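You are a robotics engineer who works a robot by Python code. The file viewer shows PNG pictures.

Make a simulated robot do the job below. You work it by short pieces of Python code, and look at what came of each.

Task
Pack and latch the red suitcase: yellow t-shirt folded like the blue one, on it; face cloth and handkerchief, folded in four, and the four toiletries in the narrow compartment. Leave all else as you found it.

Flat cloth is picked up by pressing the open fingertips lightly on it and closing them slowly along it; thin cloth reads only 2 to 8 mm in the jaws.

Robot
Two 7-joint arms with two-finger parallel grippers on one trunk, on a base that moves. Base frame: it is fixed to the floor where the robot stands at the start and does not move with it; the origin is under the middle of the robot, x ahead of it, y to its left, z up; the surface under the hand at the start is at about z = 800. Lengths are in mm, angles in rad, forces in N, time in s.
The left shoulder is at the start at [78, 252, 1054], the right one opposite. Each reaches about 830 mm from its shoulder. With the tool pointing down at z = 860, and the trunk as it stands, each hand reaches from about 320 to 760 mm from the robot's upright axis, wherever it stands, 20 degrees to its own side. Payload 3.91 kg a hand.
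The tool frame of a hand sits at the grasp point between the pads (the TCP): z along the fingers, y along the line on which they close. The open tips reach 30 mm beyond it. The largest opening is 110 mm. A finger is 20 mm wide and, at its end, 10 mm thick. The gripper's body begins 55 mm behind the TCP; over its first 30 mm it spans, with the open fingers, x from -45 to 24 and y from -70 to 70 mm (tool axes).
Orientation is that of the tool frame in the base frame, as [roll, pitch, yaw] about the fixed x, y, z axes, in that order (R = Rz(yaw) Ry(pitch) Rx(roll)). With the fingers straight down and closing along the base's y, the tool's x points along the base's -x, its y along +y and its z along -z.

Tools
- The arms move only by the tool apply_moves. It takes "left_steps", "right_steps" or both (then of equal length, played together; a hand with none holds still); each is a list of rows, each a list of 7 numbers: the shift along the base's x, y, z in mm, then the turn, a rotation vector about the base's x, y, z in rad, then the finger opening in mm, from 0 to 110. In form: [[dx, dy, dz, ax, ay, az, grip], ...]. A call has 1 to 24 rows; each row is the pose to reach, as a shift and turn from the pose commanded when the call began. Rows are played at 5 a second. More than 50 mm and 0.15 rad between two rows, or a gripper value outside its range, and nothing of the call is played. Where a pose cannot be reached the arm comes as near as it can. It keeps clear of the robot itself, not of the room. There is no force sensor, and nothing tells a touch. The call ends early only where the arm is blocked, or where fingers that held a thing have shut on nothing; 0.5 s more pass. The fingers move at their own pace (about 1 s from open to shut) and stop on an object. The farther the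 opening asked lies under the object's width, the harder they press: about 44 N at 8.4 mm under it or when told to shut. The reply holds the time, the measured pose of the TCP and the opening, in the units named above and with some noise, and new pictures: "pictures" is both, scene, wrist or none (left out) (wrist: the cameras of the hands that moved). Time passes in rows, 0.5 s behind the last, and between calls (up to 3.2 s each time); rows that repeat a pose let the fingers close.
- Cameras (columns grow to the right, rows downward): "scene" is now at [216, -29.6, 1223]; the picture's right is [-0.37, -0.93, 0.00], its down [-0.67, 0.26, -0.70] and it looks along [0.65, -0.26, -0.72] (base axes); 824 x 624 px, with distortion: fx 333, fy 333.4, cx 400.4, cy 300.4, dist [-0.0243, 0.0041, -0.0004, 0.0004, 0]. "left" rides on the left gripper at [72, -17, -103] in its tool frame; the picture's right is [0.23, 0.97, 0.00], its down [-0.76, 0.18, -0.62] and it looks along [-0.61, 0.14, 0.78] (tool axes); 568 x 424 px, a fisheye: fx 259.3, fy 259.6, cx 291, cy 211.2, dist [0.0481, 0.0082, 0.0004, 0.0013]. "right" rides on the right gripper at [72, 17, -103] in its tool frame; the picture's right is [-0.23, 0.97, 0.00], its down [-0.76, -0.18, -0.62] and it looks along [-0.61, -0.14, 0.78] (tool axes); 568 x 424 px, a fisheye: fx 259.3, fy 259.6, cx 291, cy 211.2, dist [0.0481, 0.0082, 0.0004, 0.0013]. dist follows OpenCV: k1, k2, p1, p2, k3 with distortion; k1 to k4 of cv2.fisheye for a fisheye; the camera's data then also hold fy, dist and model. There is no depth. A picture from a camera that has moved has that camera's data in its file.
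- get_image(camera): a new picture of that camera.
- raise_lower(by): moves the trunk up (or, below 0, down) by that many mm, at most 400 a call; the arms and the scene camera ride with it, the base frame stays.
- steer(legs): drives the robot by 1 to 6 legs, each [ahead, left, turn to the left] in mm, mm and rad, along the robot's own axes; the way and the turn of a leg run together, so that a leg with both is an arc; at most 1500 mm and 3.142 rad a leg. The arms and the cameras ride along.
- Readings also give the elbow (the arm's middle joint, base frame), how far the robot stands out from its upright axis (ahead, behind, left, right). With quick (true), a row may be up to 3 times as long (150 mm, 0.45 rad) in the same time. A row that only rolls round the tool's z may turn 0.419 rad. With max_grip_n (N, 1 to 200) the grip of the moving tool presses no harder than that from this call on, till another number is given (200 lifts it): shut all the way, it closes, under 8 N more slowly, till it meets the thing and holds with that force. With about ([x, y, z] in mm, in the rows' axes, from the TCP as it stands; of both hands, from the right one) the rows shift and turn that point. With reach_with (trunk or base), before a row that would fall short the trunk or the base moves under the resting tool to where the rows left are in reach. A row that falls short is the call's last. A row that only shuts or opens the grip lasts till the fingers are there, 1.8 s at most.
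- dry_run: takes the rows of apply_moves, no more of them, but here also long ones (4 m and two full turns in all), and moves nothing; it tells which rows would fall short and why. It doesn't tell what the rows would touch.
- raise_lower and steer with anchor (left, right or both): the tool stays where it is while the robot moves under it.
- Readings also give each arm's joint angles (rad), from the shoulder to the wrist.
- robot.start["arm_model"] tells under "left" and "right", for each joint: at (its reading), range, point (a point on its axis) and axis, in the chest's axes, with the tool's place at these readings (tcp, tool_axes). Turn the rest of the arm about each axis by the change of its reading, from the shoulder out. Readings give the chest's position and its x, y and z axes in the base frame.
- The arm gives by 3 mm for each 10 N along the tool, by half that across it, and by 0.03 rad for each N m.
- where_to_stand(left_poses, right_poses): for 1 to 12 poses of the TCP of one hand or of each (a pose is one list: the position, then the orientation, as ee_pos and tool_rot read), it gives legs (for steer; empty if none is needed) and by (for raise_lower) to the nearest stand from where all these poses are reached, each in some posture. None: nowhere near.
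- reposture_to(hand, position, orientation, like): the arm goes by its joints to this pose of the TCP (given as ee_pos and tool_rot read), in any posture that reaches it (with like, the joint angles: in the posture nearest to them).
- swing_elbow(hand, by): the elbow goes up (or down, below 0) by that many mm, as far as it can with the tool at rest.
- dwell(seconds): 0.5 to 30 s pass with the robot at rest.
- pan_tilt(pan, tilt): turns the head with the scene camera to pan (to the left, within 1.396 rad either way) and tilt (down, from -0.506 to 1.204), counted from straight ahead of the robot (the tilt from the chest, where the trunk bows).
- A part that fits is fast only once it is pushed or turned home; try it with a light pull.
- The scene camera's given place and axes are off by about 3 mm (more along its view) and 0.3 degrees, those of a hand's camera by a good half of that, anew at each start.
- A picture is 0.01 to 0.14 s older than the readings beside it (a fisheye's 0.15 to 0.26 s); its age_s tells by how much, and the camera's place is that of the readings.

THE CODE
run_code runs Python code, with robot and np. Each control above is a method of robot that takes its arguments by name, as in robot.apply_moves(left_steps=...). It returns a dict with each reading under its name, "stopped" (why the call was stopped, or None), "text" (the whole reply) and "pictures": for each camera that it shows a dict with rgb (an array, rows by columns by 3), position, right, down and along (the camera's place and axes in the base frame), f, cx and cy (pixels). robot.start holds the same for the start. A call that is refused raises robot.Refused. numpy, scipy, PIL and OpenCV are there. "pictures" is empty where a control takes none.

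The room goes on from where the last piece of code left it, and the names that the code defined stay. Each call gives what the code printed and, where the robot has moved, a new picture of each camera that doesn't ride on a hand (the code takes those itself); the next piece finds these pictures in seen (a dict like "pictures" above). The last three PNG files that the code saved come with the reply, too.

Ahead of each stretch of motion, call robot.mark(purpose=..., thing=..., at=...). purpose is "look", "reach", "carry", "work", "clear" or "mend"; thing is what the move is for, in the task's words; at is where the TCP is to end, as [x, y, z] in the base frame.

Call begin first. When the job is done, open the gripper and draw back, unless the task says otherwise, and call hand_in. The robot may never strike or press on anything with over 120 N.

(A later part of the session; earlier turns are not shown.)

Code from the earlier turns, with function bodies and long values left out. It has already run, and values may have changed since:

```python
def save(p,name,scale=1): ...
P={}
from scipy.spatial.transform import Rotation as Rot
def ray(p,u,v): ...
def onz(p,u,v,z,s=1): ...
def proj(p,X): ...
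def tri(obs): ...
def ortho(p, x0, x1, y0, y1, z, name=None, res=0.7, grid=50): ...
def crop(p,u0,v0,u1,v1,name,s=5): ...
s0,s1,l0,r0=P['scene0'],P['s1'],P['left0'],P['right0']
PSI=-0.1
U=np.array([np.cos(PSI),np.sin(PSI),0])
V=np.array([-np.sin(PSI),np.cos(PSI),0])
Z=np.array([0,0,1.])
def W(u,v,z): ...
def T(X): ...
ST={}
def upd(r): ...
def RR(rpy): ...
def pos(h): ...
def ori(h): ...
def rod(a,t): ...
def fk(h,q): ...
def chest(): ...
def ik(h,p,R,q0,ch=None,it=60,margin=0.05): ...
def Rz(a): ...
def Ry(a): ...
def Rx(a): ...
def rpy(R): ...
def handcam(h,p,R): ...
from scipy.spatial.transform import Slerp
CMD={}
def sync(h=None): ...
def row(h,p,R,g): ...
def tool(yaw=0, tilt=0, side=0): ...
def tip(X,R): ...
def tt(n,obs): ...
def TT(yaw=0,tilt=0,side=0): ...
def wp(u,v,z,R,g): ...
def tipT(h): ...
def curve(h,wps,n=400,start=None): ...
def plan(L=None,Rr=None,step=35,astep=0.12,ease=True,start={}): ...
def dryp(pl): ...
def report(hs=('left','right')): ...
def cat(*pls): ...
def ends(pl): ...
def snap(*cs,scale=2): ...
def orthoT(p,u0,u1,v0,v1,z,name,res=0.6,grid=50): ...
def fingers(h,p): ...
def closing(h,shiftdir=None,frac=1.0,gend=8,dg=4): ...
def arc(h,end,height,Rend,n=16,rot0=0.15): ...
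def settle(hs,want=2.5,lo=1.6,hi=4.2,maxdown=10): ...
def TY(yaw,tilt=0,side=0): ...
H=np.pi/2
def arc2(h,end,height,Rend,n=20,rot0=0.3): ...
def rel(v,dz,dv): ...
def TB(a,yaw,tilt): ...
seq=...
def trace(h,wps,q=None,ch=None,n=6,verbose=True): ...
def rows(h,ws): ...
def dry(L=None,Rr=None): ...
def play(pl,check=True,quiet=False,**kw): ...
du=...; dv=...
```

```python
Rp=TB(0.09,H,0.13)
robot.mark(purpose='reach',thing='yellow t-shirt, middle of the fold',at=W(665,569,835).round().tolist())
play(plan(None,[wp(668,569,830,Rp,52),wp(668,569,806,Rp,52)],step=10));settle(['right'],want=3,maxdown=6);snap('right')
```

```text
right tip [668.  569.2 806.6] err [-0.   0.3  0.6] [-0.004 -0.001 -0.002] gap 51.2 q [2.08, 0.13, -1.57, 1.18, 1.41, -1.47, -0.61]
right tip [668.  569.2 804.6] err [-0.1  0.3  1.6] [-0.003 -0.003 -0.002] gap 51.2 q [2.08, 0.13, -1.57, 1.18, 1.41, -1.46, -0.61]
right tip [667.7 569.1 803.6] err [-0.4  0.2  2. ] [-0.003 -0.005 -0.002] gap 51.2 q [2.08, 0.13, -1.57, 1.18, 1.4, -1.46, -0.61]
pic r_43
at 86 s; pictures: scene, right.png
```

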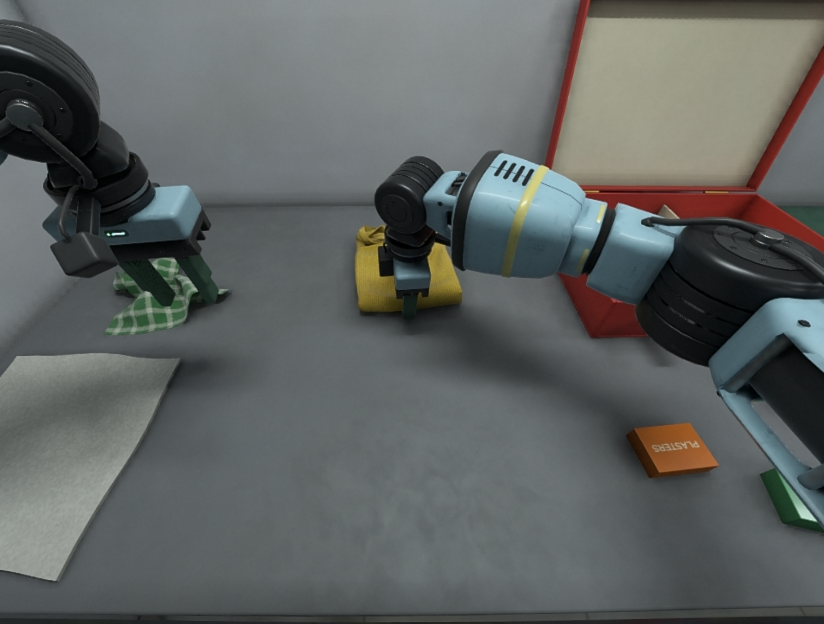

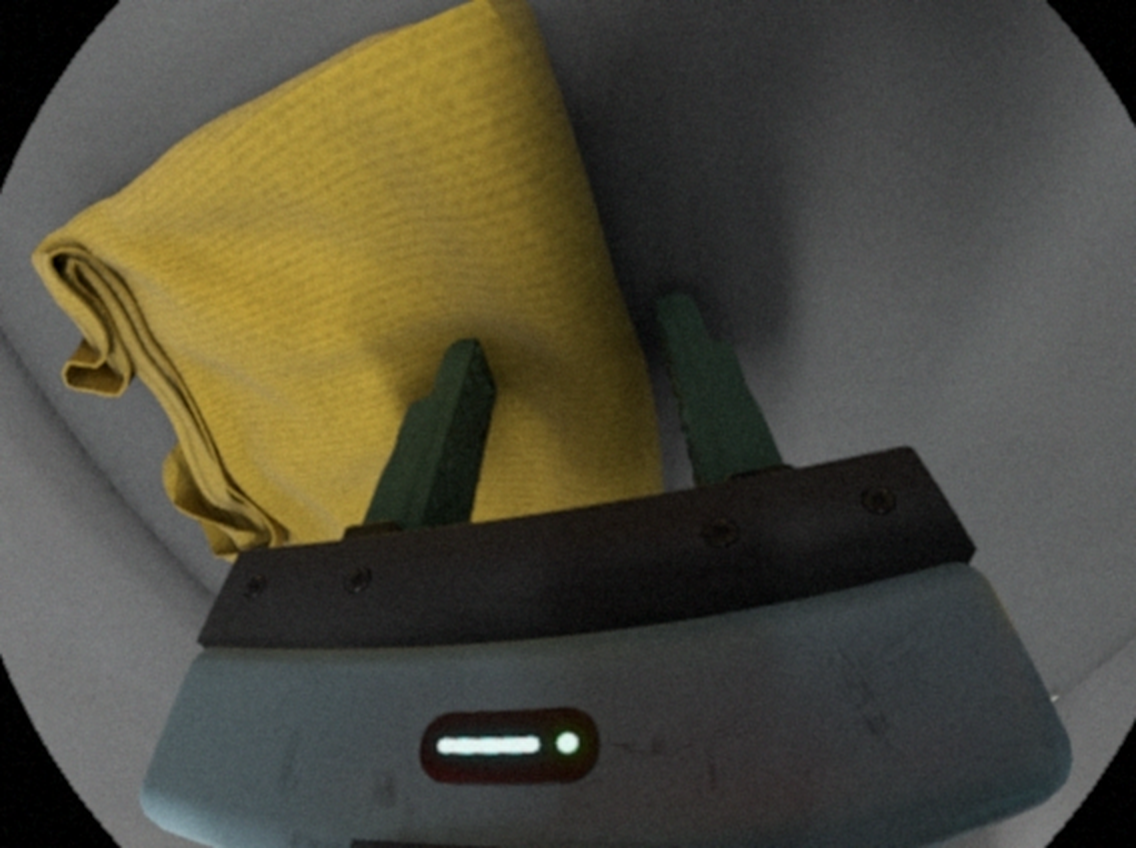

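```python
a=0.09;Ub=Rz(a)@U
def edge_close(h,a,yaw,t0,dh,gend,tmax=0.3,dg=4,Ud=None):
    p,R,g0=CMD[h];Ub=Rz(a)@U
    d=lambda t:Ub*np.cos(t)+Z*np.sin(t)
    F=p+30*R[:,2]+g0/2*d(t0);out=[]
    for g in list(np.arange(g0-dg,0.1,-dg))+[0,0]:
        ge=max(g,gend);t=float(np.clip(np.arcsin(min(1,dh/(ge+10))),t0,tmax));Rn=TB(a,yaw,t)
        out.append((tip(F-ge/2*d(t),Rn),Rn,float(g)))
    return out
robot.mark(purpose='work',thing='yellow t-shirt, grip the fold',at=W(678,570,832).round().tolist())
play({'right':edge_close('right',a,H,0.13,8,14)});snap('right','scene')
```

```text
right tip [686.5 571.2 806.6] err [-0.7  0.5  3.7] [ 0.001 -0.008  0.001] gap 10.3 q [2.09, 0.17, -1.62, 1.28, 1.28, -1.34, -0.52]
pic r_44
pic s_45
at 90 s; pictures: scene, right.png, scene.png
```

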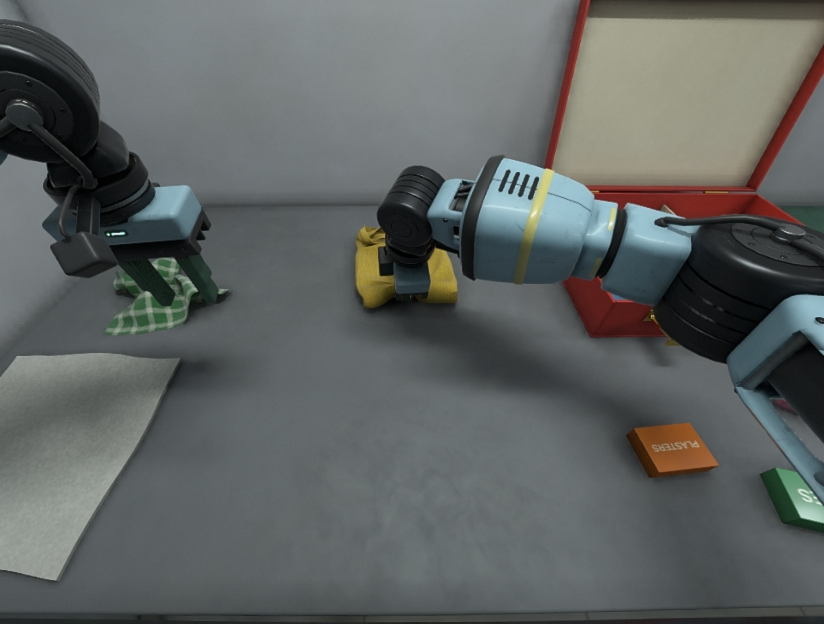

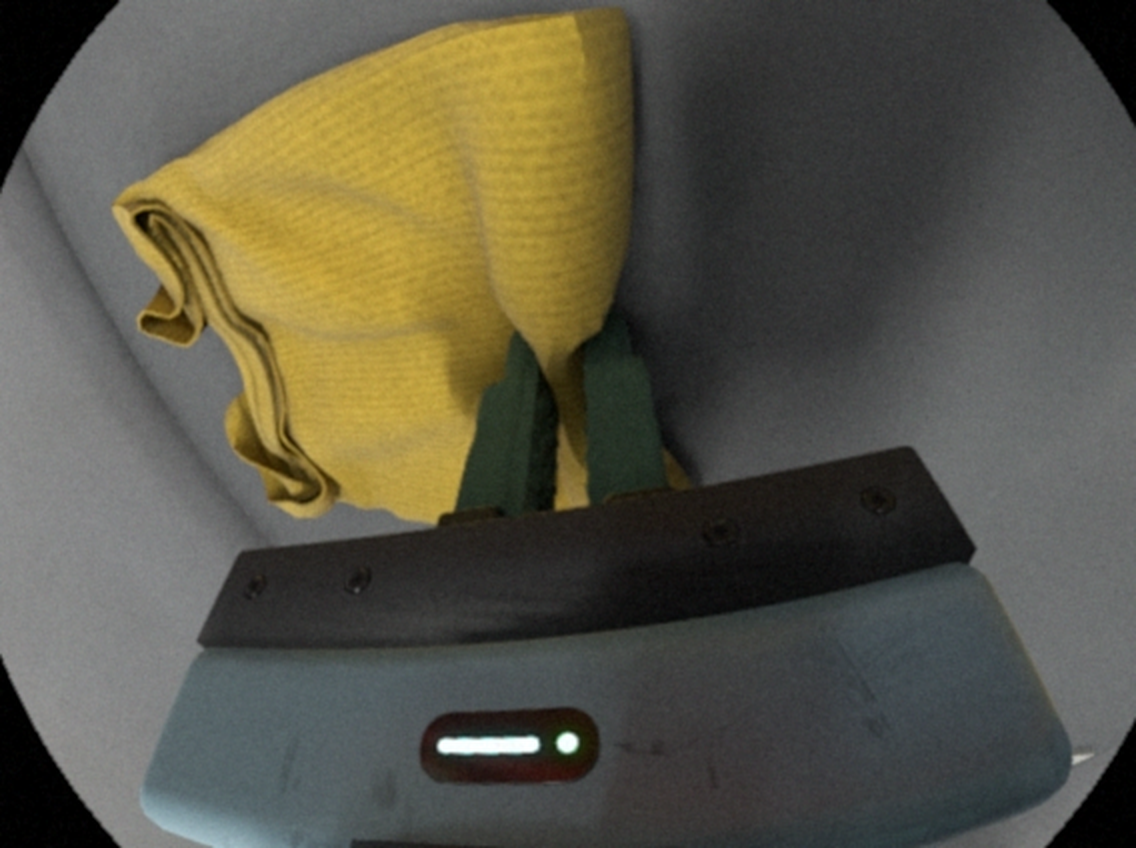

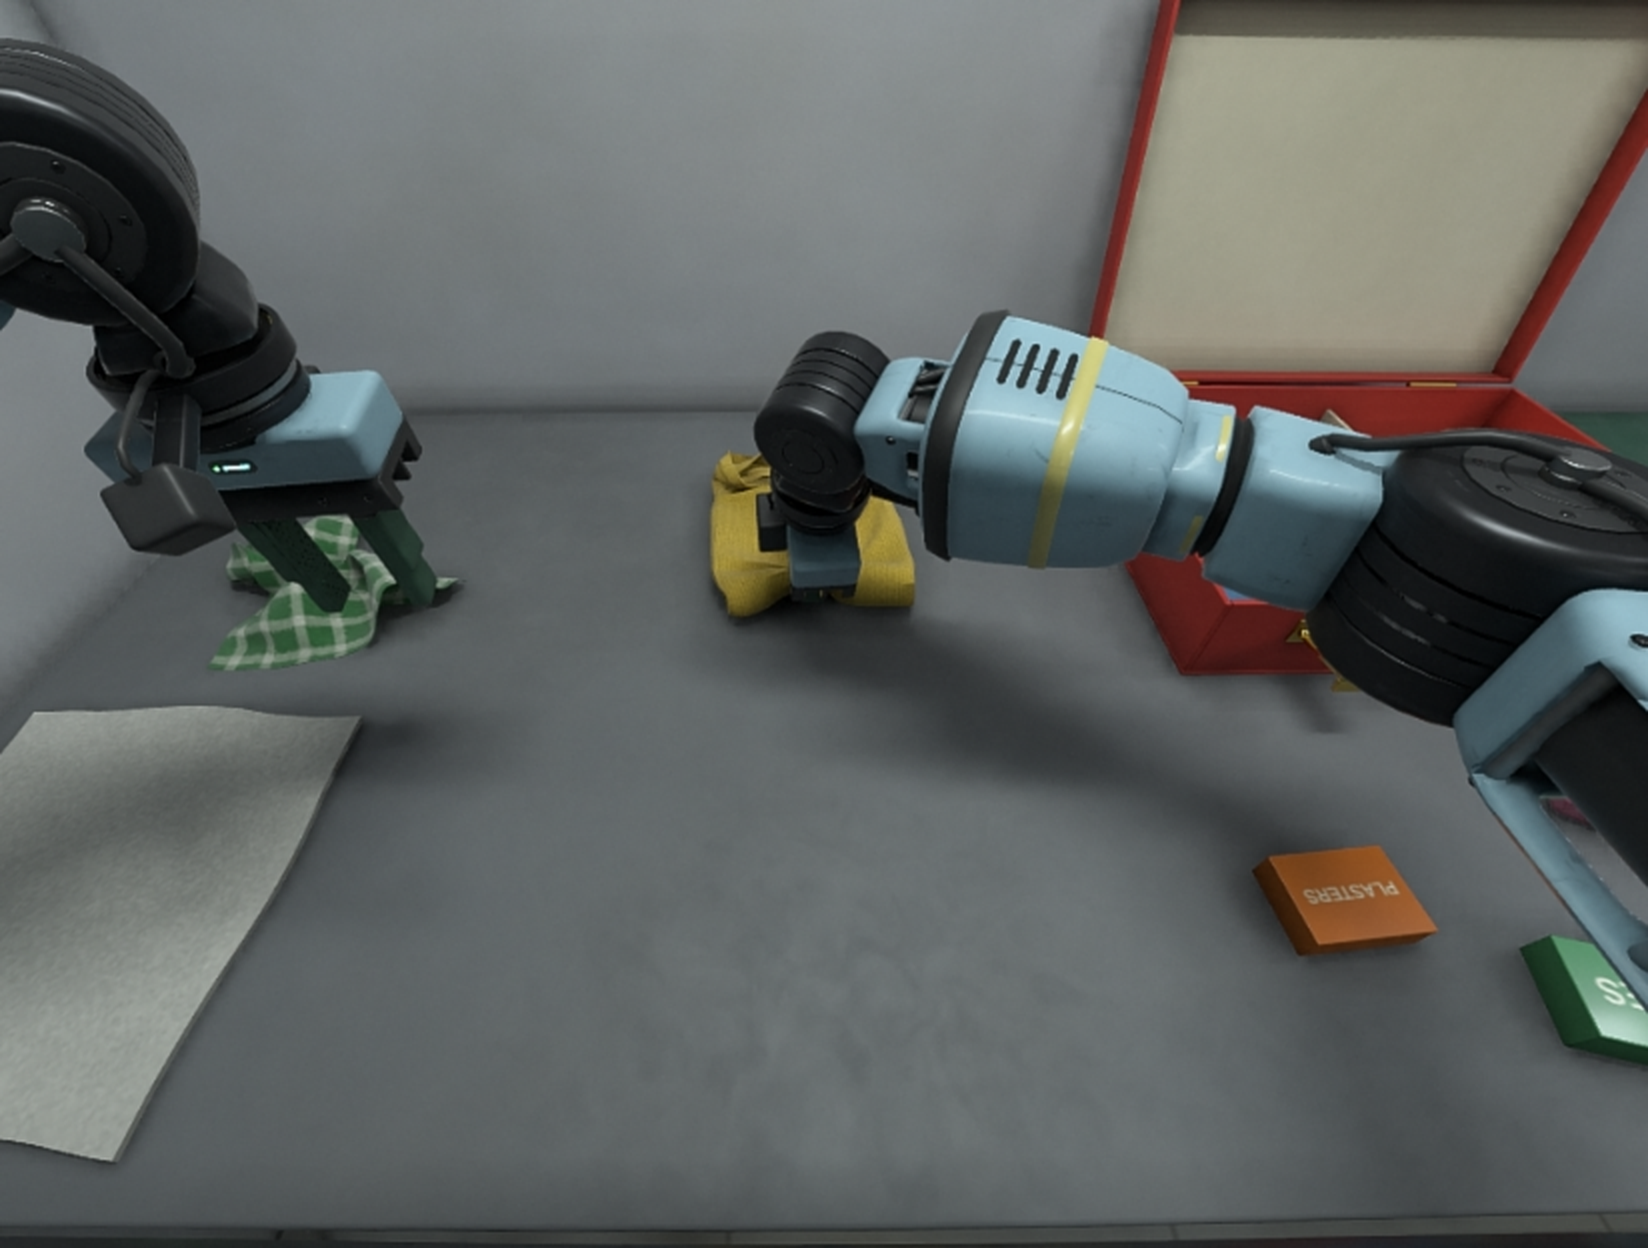

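```python
pl=plan(None,[wp(690,571,850,TB(a,H,0.33),0),wp(715,570,950,TB(a,H,0.35),0),wp(720,555,1030,TB(a,H,0.38),0),wp(705,520,1075,TB(0,H*0.85,0.4),0)],step=24)
robot.mark(purpose='carry',thing='yellow t-shirt',at=pl['right'][-1][0].round().tolist())
if play(pl): snap('scene','left','right')
```

```text
right tip [ 705.1  519.7 1075.5] err [ 0.1 -0.2  0.5] [-0.004 -0.     0.001] gap 9.4 q [2.49, 0.19, -1.42, 1.12, 1.46, -1.67, -0.43]
pic s_46
pic l_47
pic r_48
at 95 s; pictures: scene, scene.png, left.png, right.png
```

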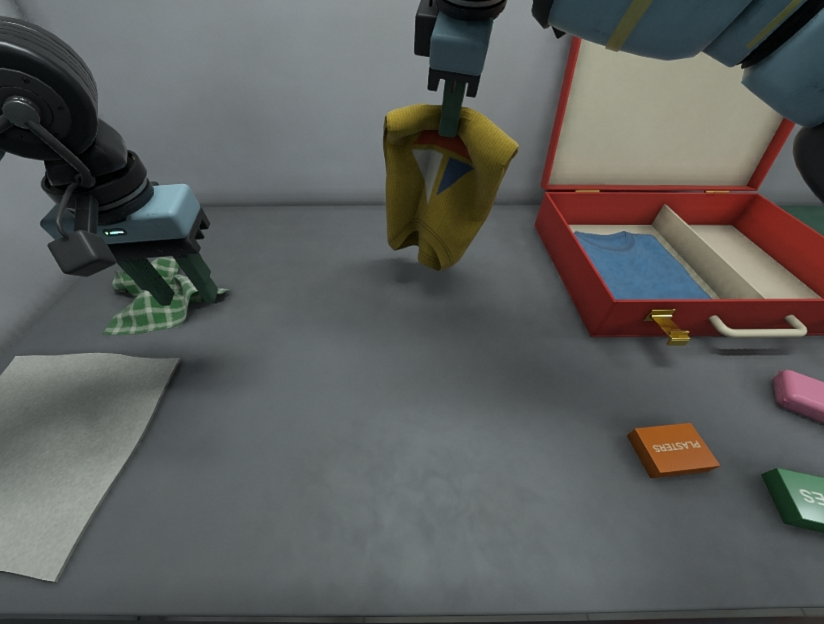

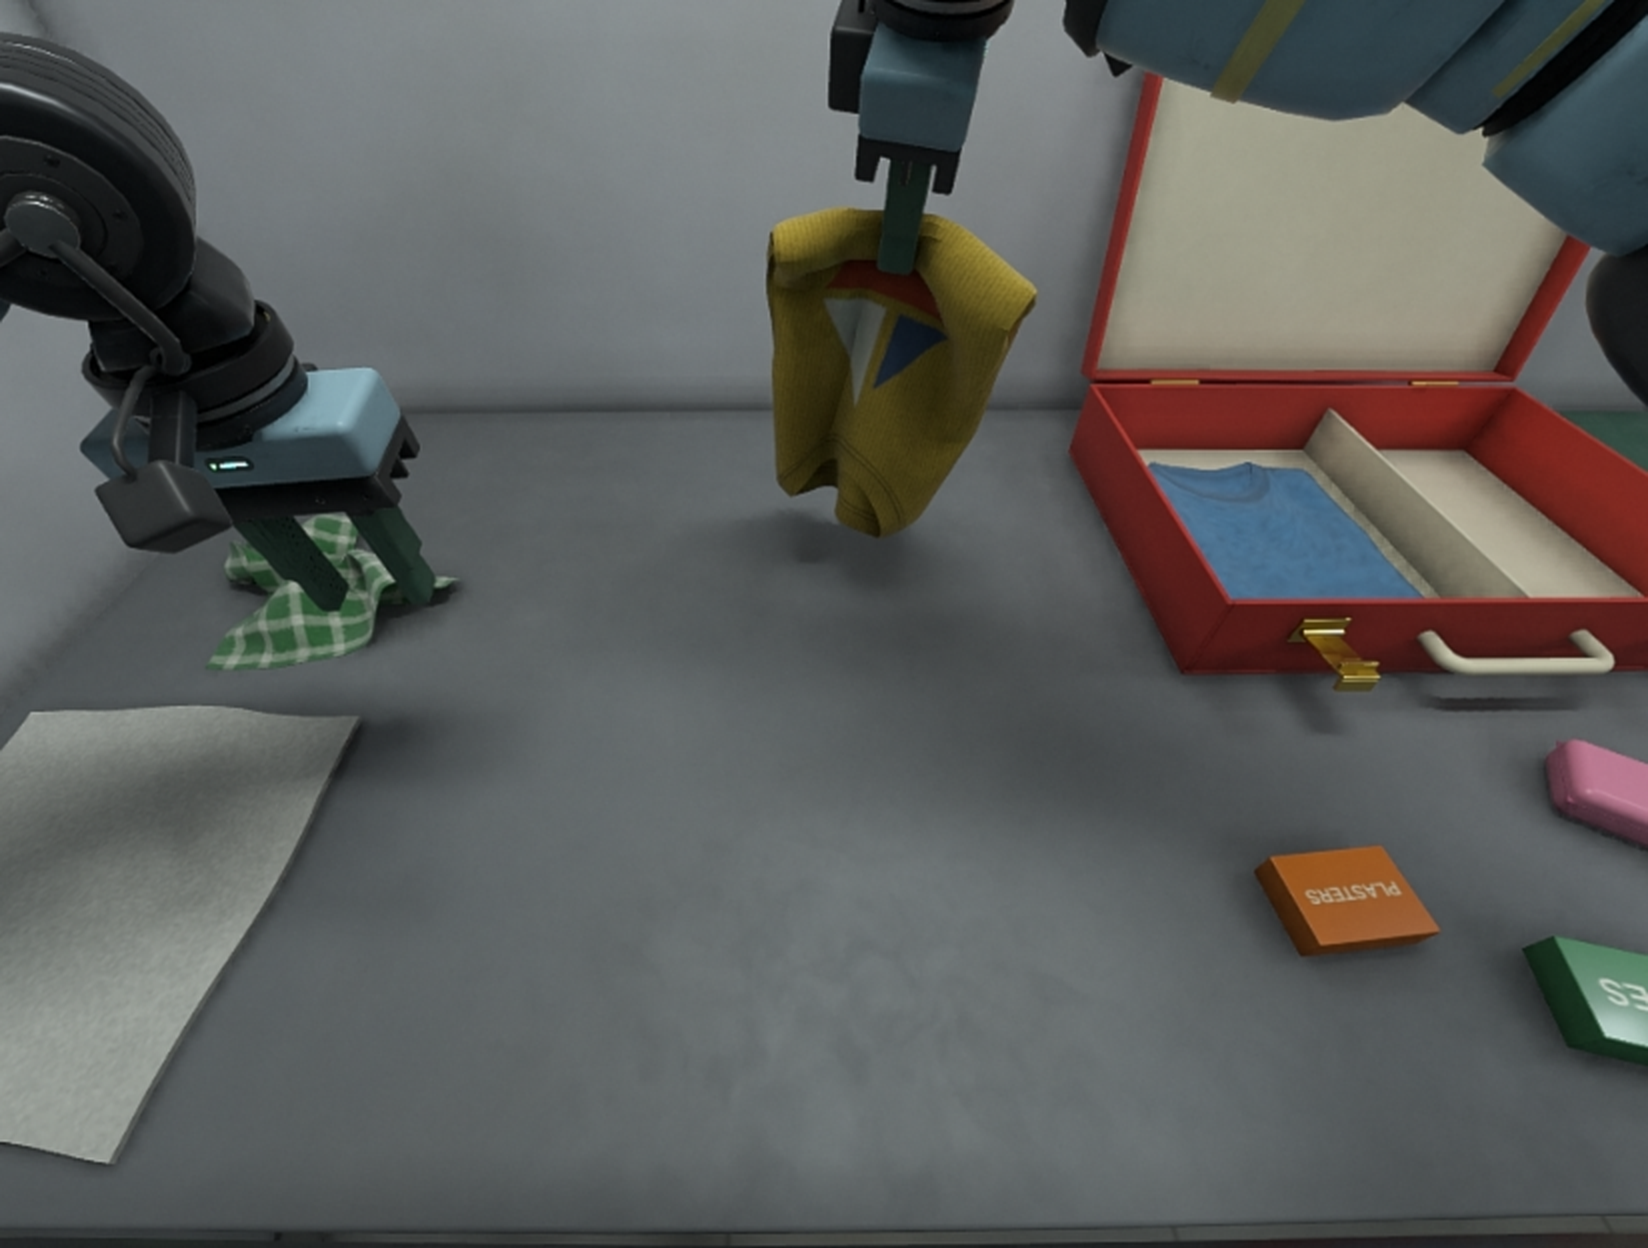

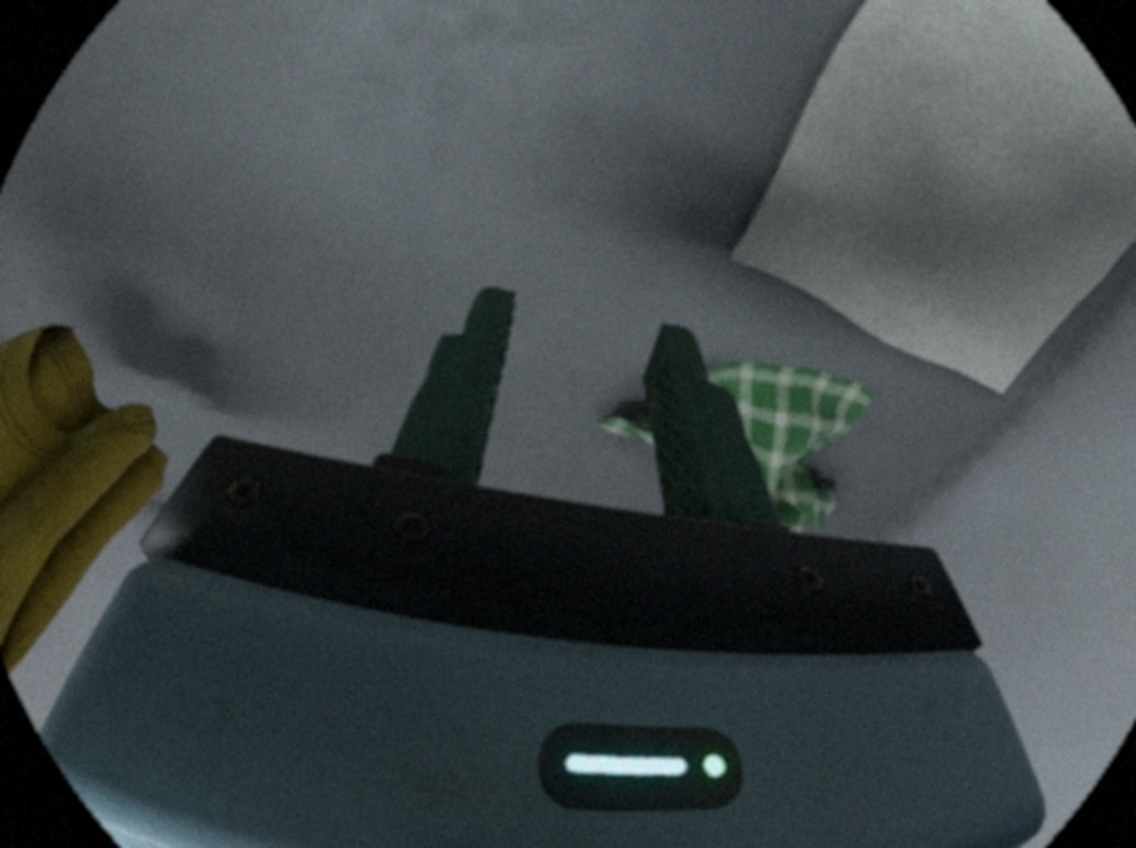

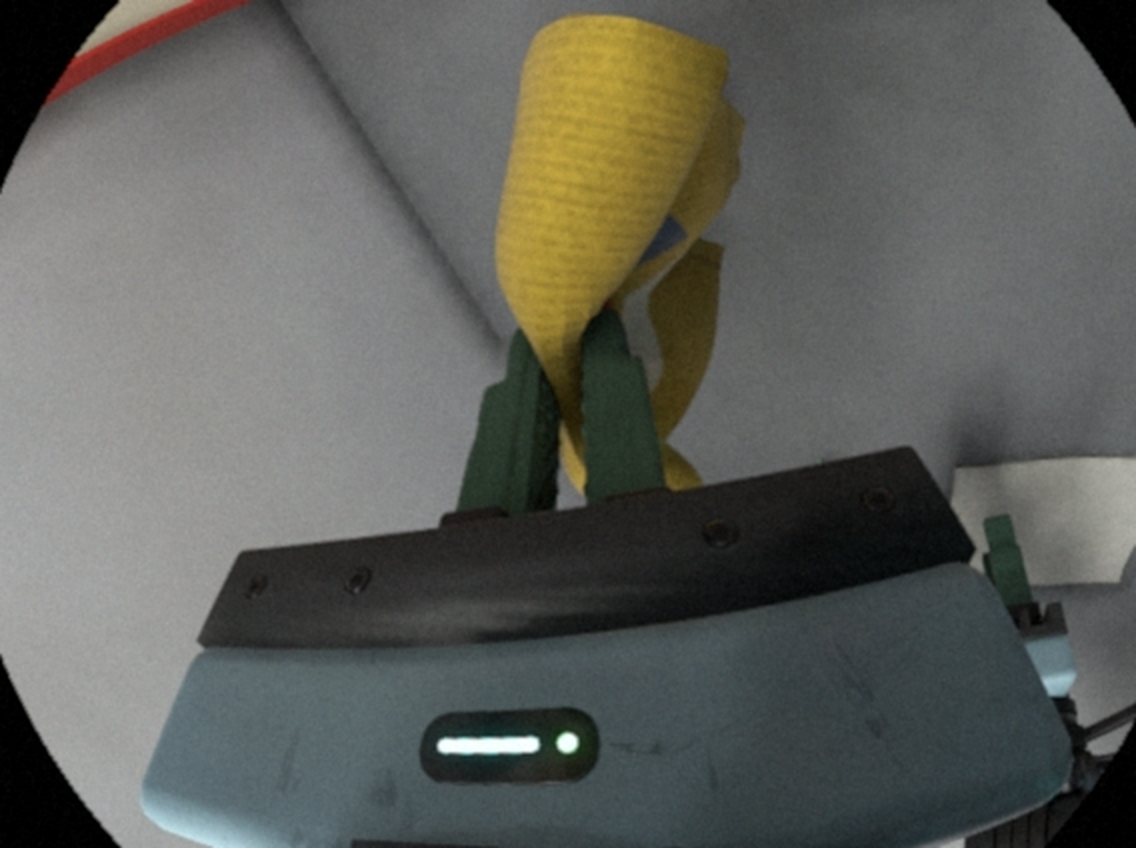

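```python
tt('low',[(P['s'],875,537,2),(P['l'],50,327,2)]);tt('low2',[(P['s'],792,495,2),(P['l'],145,407,2)])
for t0 in(0.15,0.25,0.35):
    w=[wp(680,490,1085,TY(H*0.45,t0+0.08),0),wp(655,460,1095,TY(0,t0),0),wp(645,435,1105,TY(-H*0.5,t0),0),wp(660,405,1130,TY(-H*0.93,t0+0.15),0),wp(730,349,1160,TY(-H,0.6),0)]
    pl=plan(None,w,step=30,astep=0.14);t=dryp(pl);print(t0,len(pl['right']),t[:200])
    if 'short' not in t: break
robot.mark(purpose='carry',thing='yellow t-shirt',at=pl['right'][-1][0].round().tolist())
if play(pl): snap('scene','right')
```

```text
low [669.6 523.6 884.9] [0.4, 0.4]
low2 [720.7 588.6 884.9] [1.7, 1.7]
0.15 25 every row is in reach
right tip [ 729.9  348.6 1159.8] err [-0.1 -0.4 -0.2] [ 0.     0.001 -0.003] gap 7.3 q [2.63, 0.54, -1.48, 1.21, 1.47, -1.57, 2.23]
pic s_49
pic r_50
at 103 s; pictures: scene, scene.png, right.png
```

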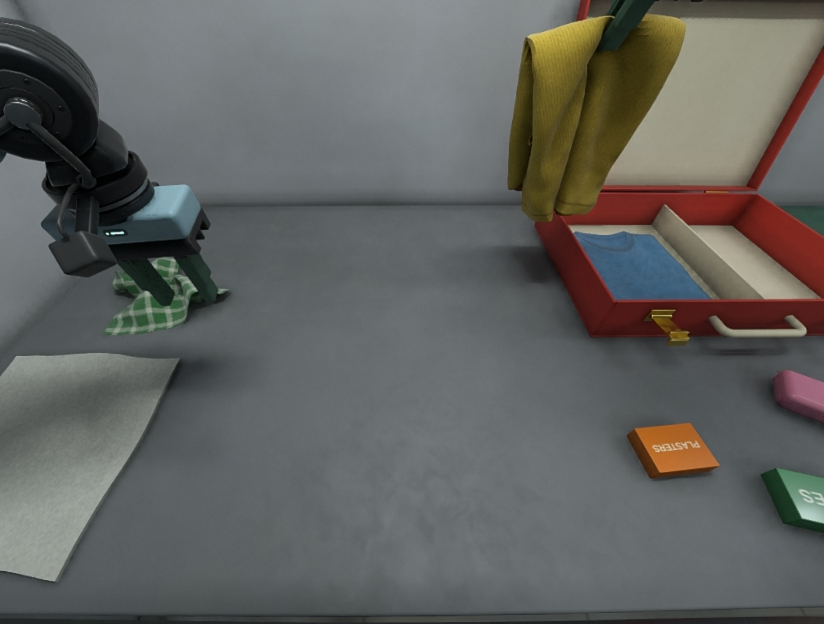

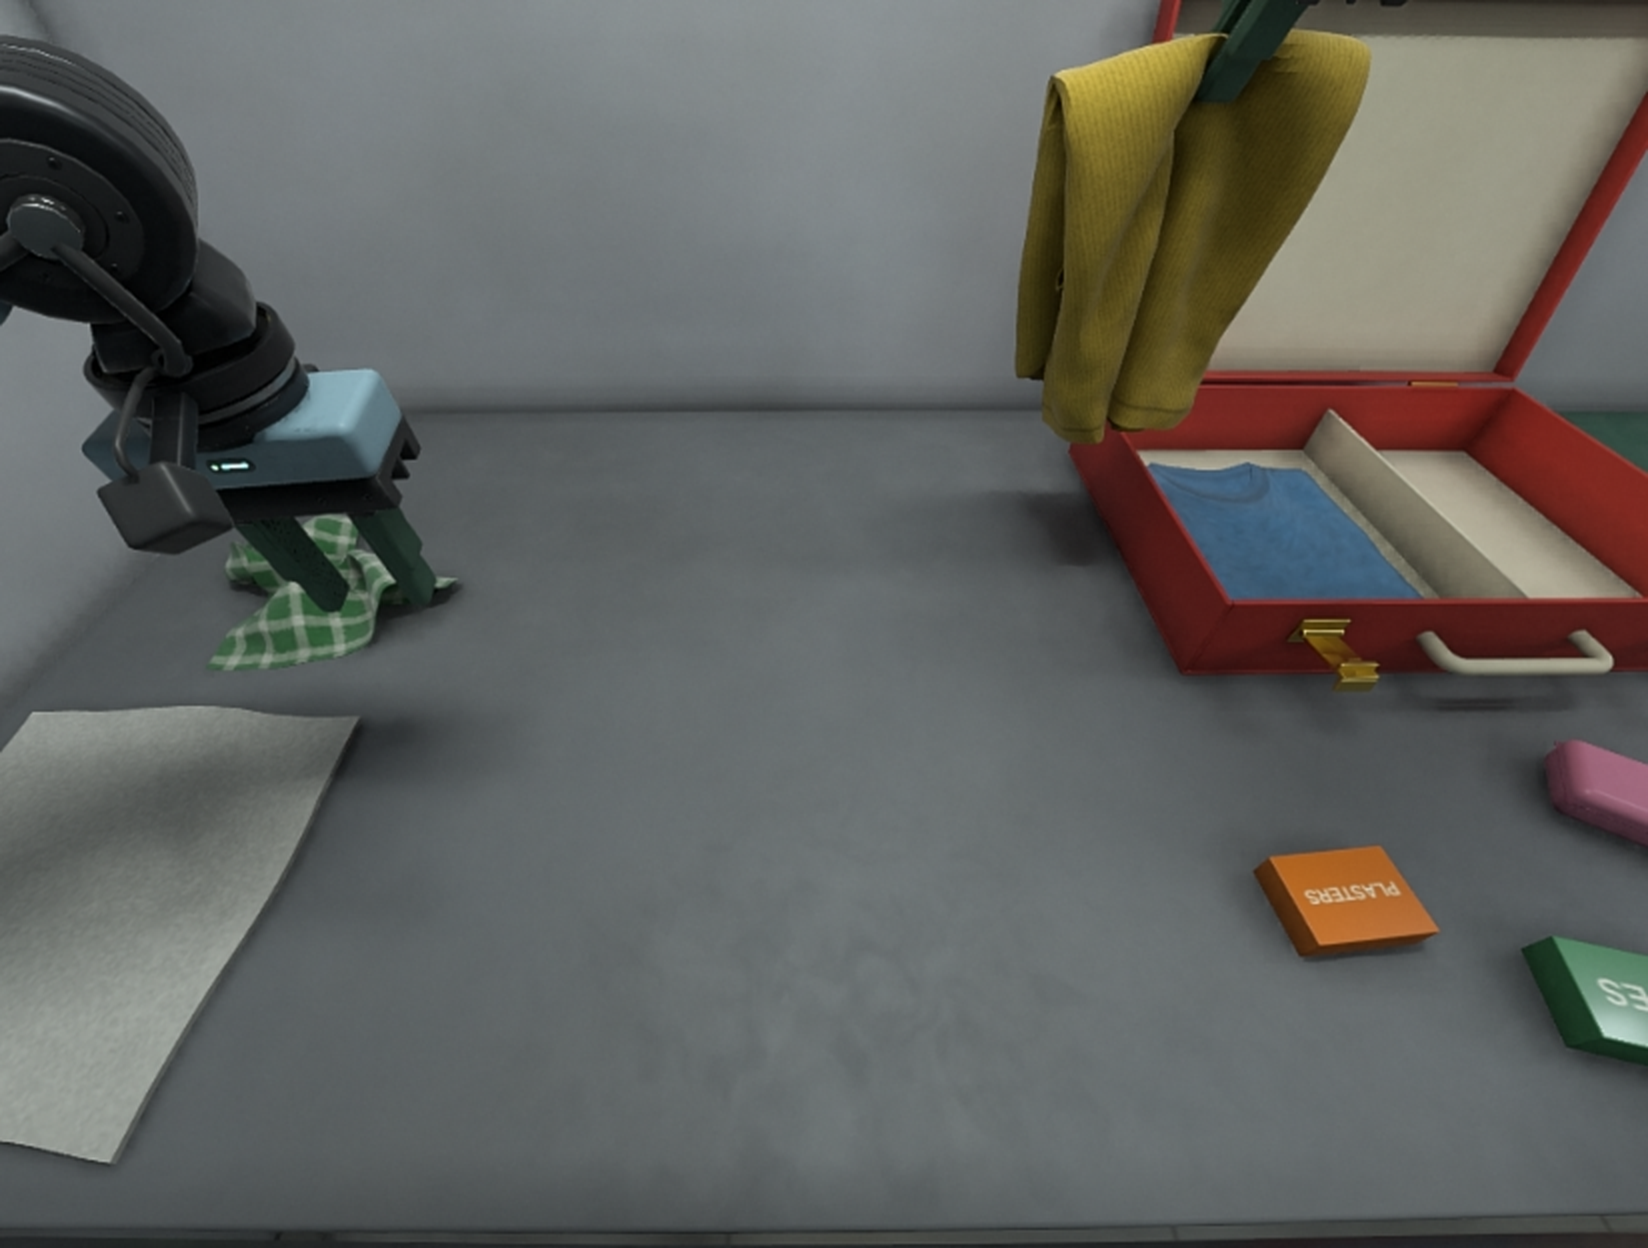

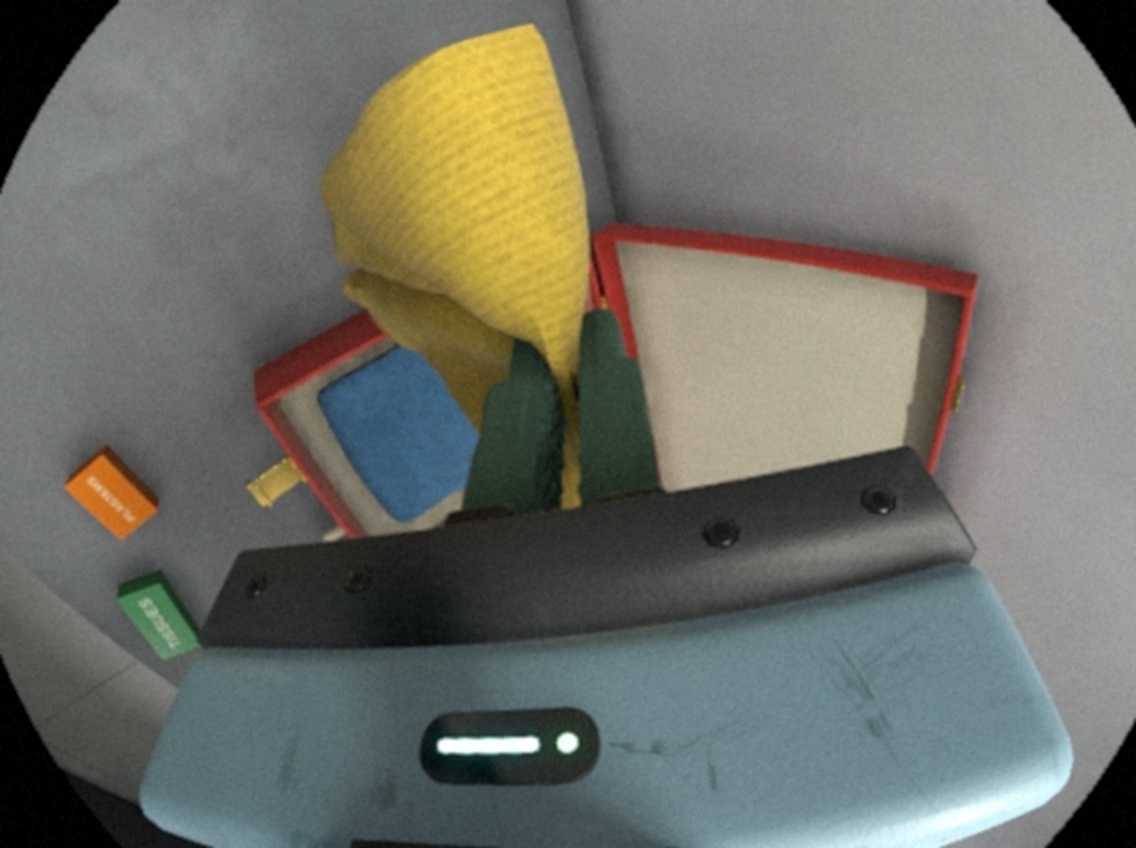

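```python
print('blue near',[T(onz(P['r'],*q,820,2)).tolist() for q in[(318,398),(352,462),(400,522),(400,347),(462,490)]])
P['lidR']=P['r']
def goto(u,v,psi=PSI):
    x,y,th=ST['robot x, y, heading'];d=W(u,v,0)-np.array([x,y,0]);dth=psi-th
    a=Rz(-(th+dth/2))@d
    if abs(dth)>1e-3: a=a*(dth/2)/np.sin(dth/2)
    r=robot.steer(legs=[[round(float(a[0]),1),round(float(a[1]),1),round(float(dth),4)]]);upd(r);sync()
    print('stopped',r['stopped'],'base',T([*ST['robot x, y, heading'][:2],0]),ST['robot x, y, heading'][2],'out',ST['stands out'],'t',ST['time']);report();return r
robot.mark(purpose='carry',thing='yellow t-shirt',at=W(738,143,1185).round().tolist())
goto(70,380);snap('scene','right')
```

```text
blue near [[627.4, 228.1, 820.0], [622.3, 150.8, 820.0], [629.0, 54.0, 820.0], [717.1, 232.6, 820.0], [707.1, 46.4, 820.0]]
stopped None base [ 72.6 375.    0. ] -0.095 out [690.0, 310.0, 560.0, 470.0] t 105.7
left tip [561.6 627.  950.1] err [0. 0. 0.] [0. 0. 0.] gap 40.1 q [2.45, 0.92, -1.6, 1.96, -1.4, 1.65, -1.99]
right tip [ 757.1  148.1 1160.4] err [0. 0. 0.] [0. 0. 0.] gap 7.3 q [2.63, 0.54, -1.48, 1.21, 1.47, -1.57, 2.23]
pic s_51
pic r_52
at 108 s; pictures: scene, scene.png, right.png
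```

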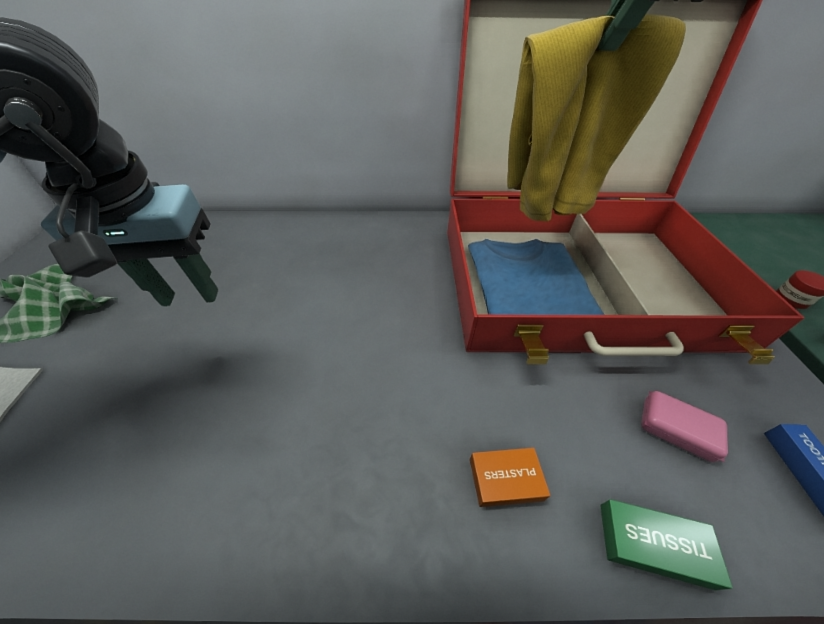

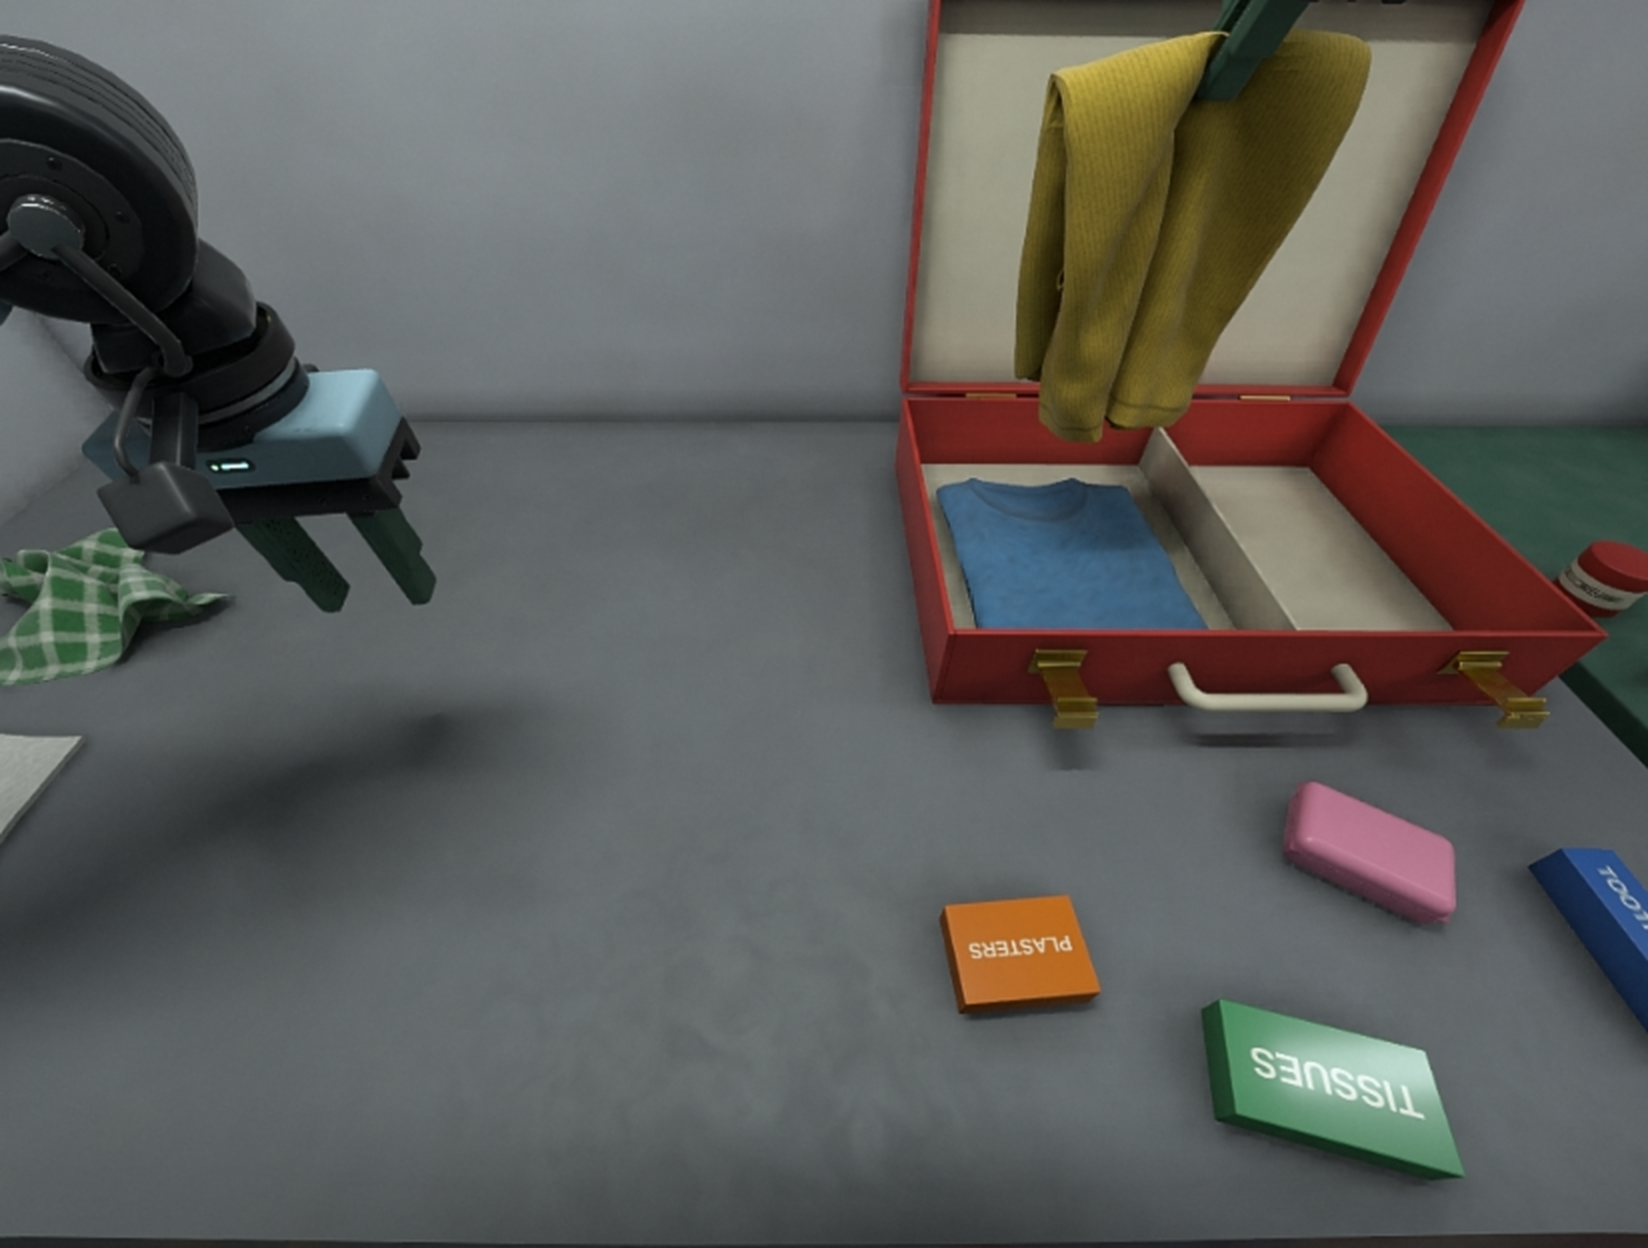

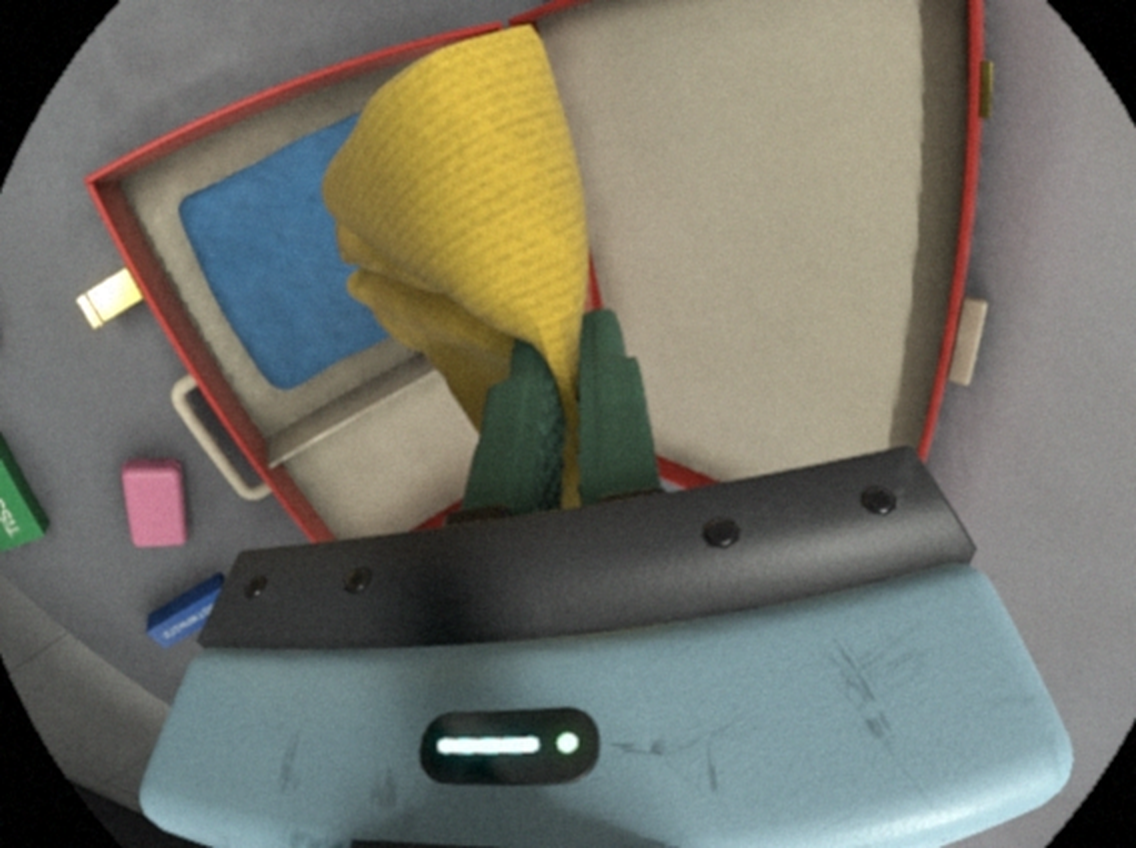

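```python
s,r_=P['s'],P['r'];P['s3']=s;P['lidR2']=r_;s2b=P['s_46']
tt('hem L',[(s,1070,440,2),(r_,350,285,2)])
tt('hem R',[(s,1175,422,2),(r_,425,348,2)])
tt('top L',[(s,1053,78,2),(r_,533,25,2)])
tt('blue collar R',[(s,1074,479,2),(s2b,1250,463,2),(s0,551,464,2)])
tt('blue shoulder R',[(s,1126,487,2),(s2b,1304,469,2),(s0,587,464,2)])
tt('blue near L',[(r_,180,207,2),(P['lidR'],318,398,2)])
tt('blue near R',[(r_,283,390,2),(P['lidR'],400,522,2)])
tt('floor BR',[(s,1310,467,2),(s2b,1467,451,2),(s0,780,417,2)])
tt('div top back',[(s,1161,428,2),(s2b,1329,409,2),(s0,615,400,2)])
tt('FL top',[(s,950,630,2),(s2b,1232,601,2),(r_,87,181,2)])
tt('FR top',[(s,1607,633,2),(s0,883,531,2)])
print([T(onz(s,*q,826,2)).tolist() for q in[(938,488),(975,479),(975,625),(1205,626)]])
```

```text
hem L [723.9 158.4 955.3] [19.9, 19.9]
hem R [747.7  84.9 957.2] [6.6, 6.6]
top L [ 764.6  234.7 1163.7] [2.3, 2.3]
blue collar R [878.5  88.9 810.4] [1.6, 1.3, 0.9]
blue shoulder R [849.6  49.  822. ] [0.2, 1.0, 0.8]
blue near L [628.1 226.7 816.3] [1.0, 1.0]
blue near R [629.1  43.3 806.2] [1.4, 1.4]
floor BR [ 901.1 -174.7  812. ] [0.5, 0.1, 0.6]
div top back [907.2   7.3 858. ] [3.3, 2.9, 0.6]
FL top [593.6 274.7 887.5] [3.2, 1.6, 4.7]
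FR top [ 594.1 -181.4  884.1] [1.7, 1.7]
[[840.4, 242.7, 826.0], [856.0, 202.8, 826.0], [655.5, 238.5, 826.0], [655.0, 51.3, 826.0]]
at 108 s; pictures: none, as the robot has not moved
```

```python
def onv(p,u,v,vv,s=2):
    o,d=ray(p,(u+.5)/s-.5,(v+.5)/s-.5);return T(o+d*(vv-o@V)/(d@V))
print('lid',[onv(P['lidR'],*q,276).tolist() for q in[(610,226),(976,275),(970,296),(594,236)]],[onv(s,*q,276).tolist() for q in[(903,390),(932,0)]])
v0=142
w=[wp(820,v0,1110,TY(-H,.63),0),wp(858,v0,1062,TY(-H,.68),0),wp(880,v0,1036,TY(-H,.7),0),wp(868,v0,1018,TY(-H,.7),0),wp(805,v0,1003,TY(-H,.72),0),wp(745,v0,970,TY(-H,.72),0),wp(700,v0,928,TY(-H,.68),0),wp(672,v0,885,TY(-H,.58),0),wp(659,v0,855,TY(-H,.5),0)]
pl=plan(None,w,step=22);print(len(pl['right']))
robot.mark(purpose='carry',thing='yellow t-shirt, onto the blue one',at=pl['right'][-1][0].round().tolist())
if play(pl): snap('scene','right')
```

```text
lid [[927.6, 276.0, 886.4], [999.2, 276.0, 1185.3], [967.6, 276.0, 1192.8], [903.8, 276.0, 893.7]] [[922.5, 276.0, 888.2], [1002.8, 276.0, 1184.1]]
23
right tip [659.  140.9 854.5] err [-0.2 -1.2 -0.5] [ 0.001 -0.005  0.002] gap 7.3 q [2.22, 0.9, -1.69, 1.98, 1.13, -1.28, 2.74]
pic s_53
pic r_54
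at 113 s; pictures: scene, scene.png, right.png
```

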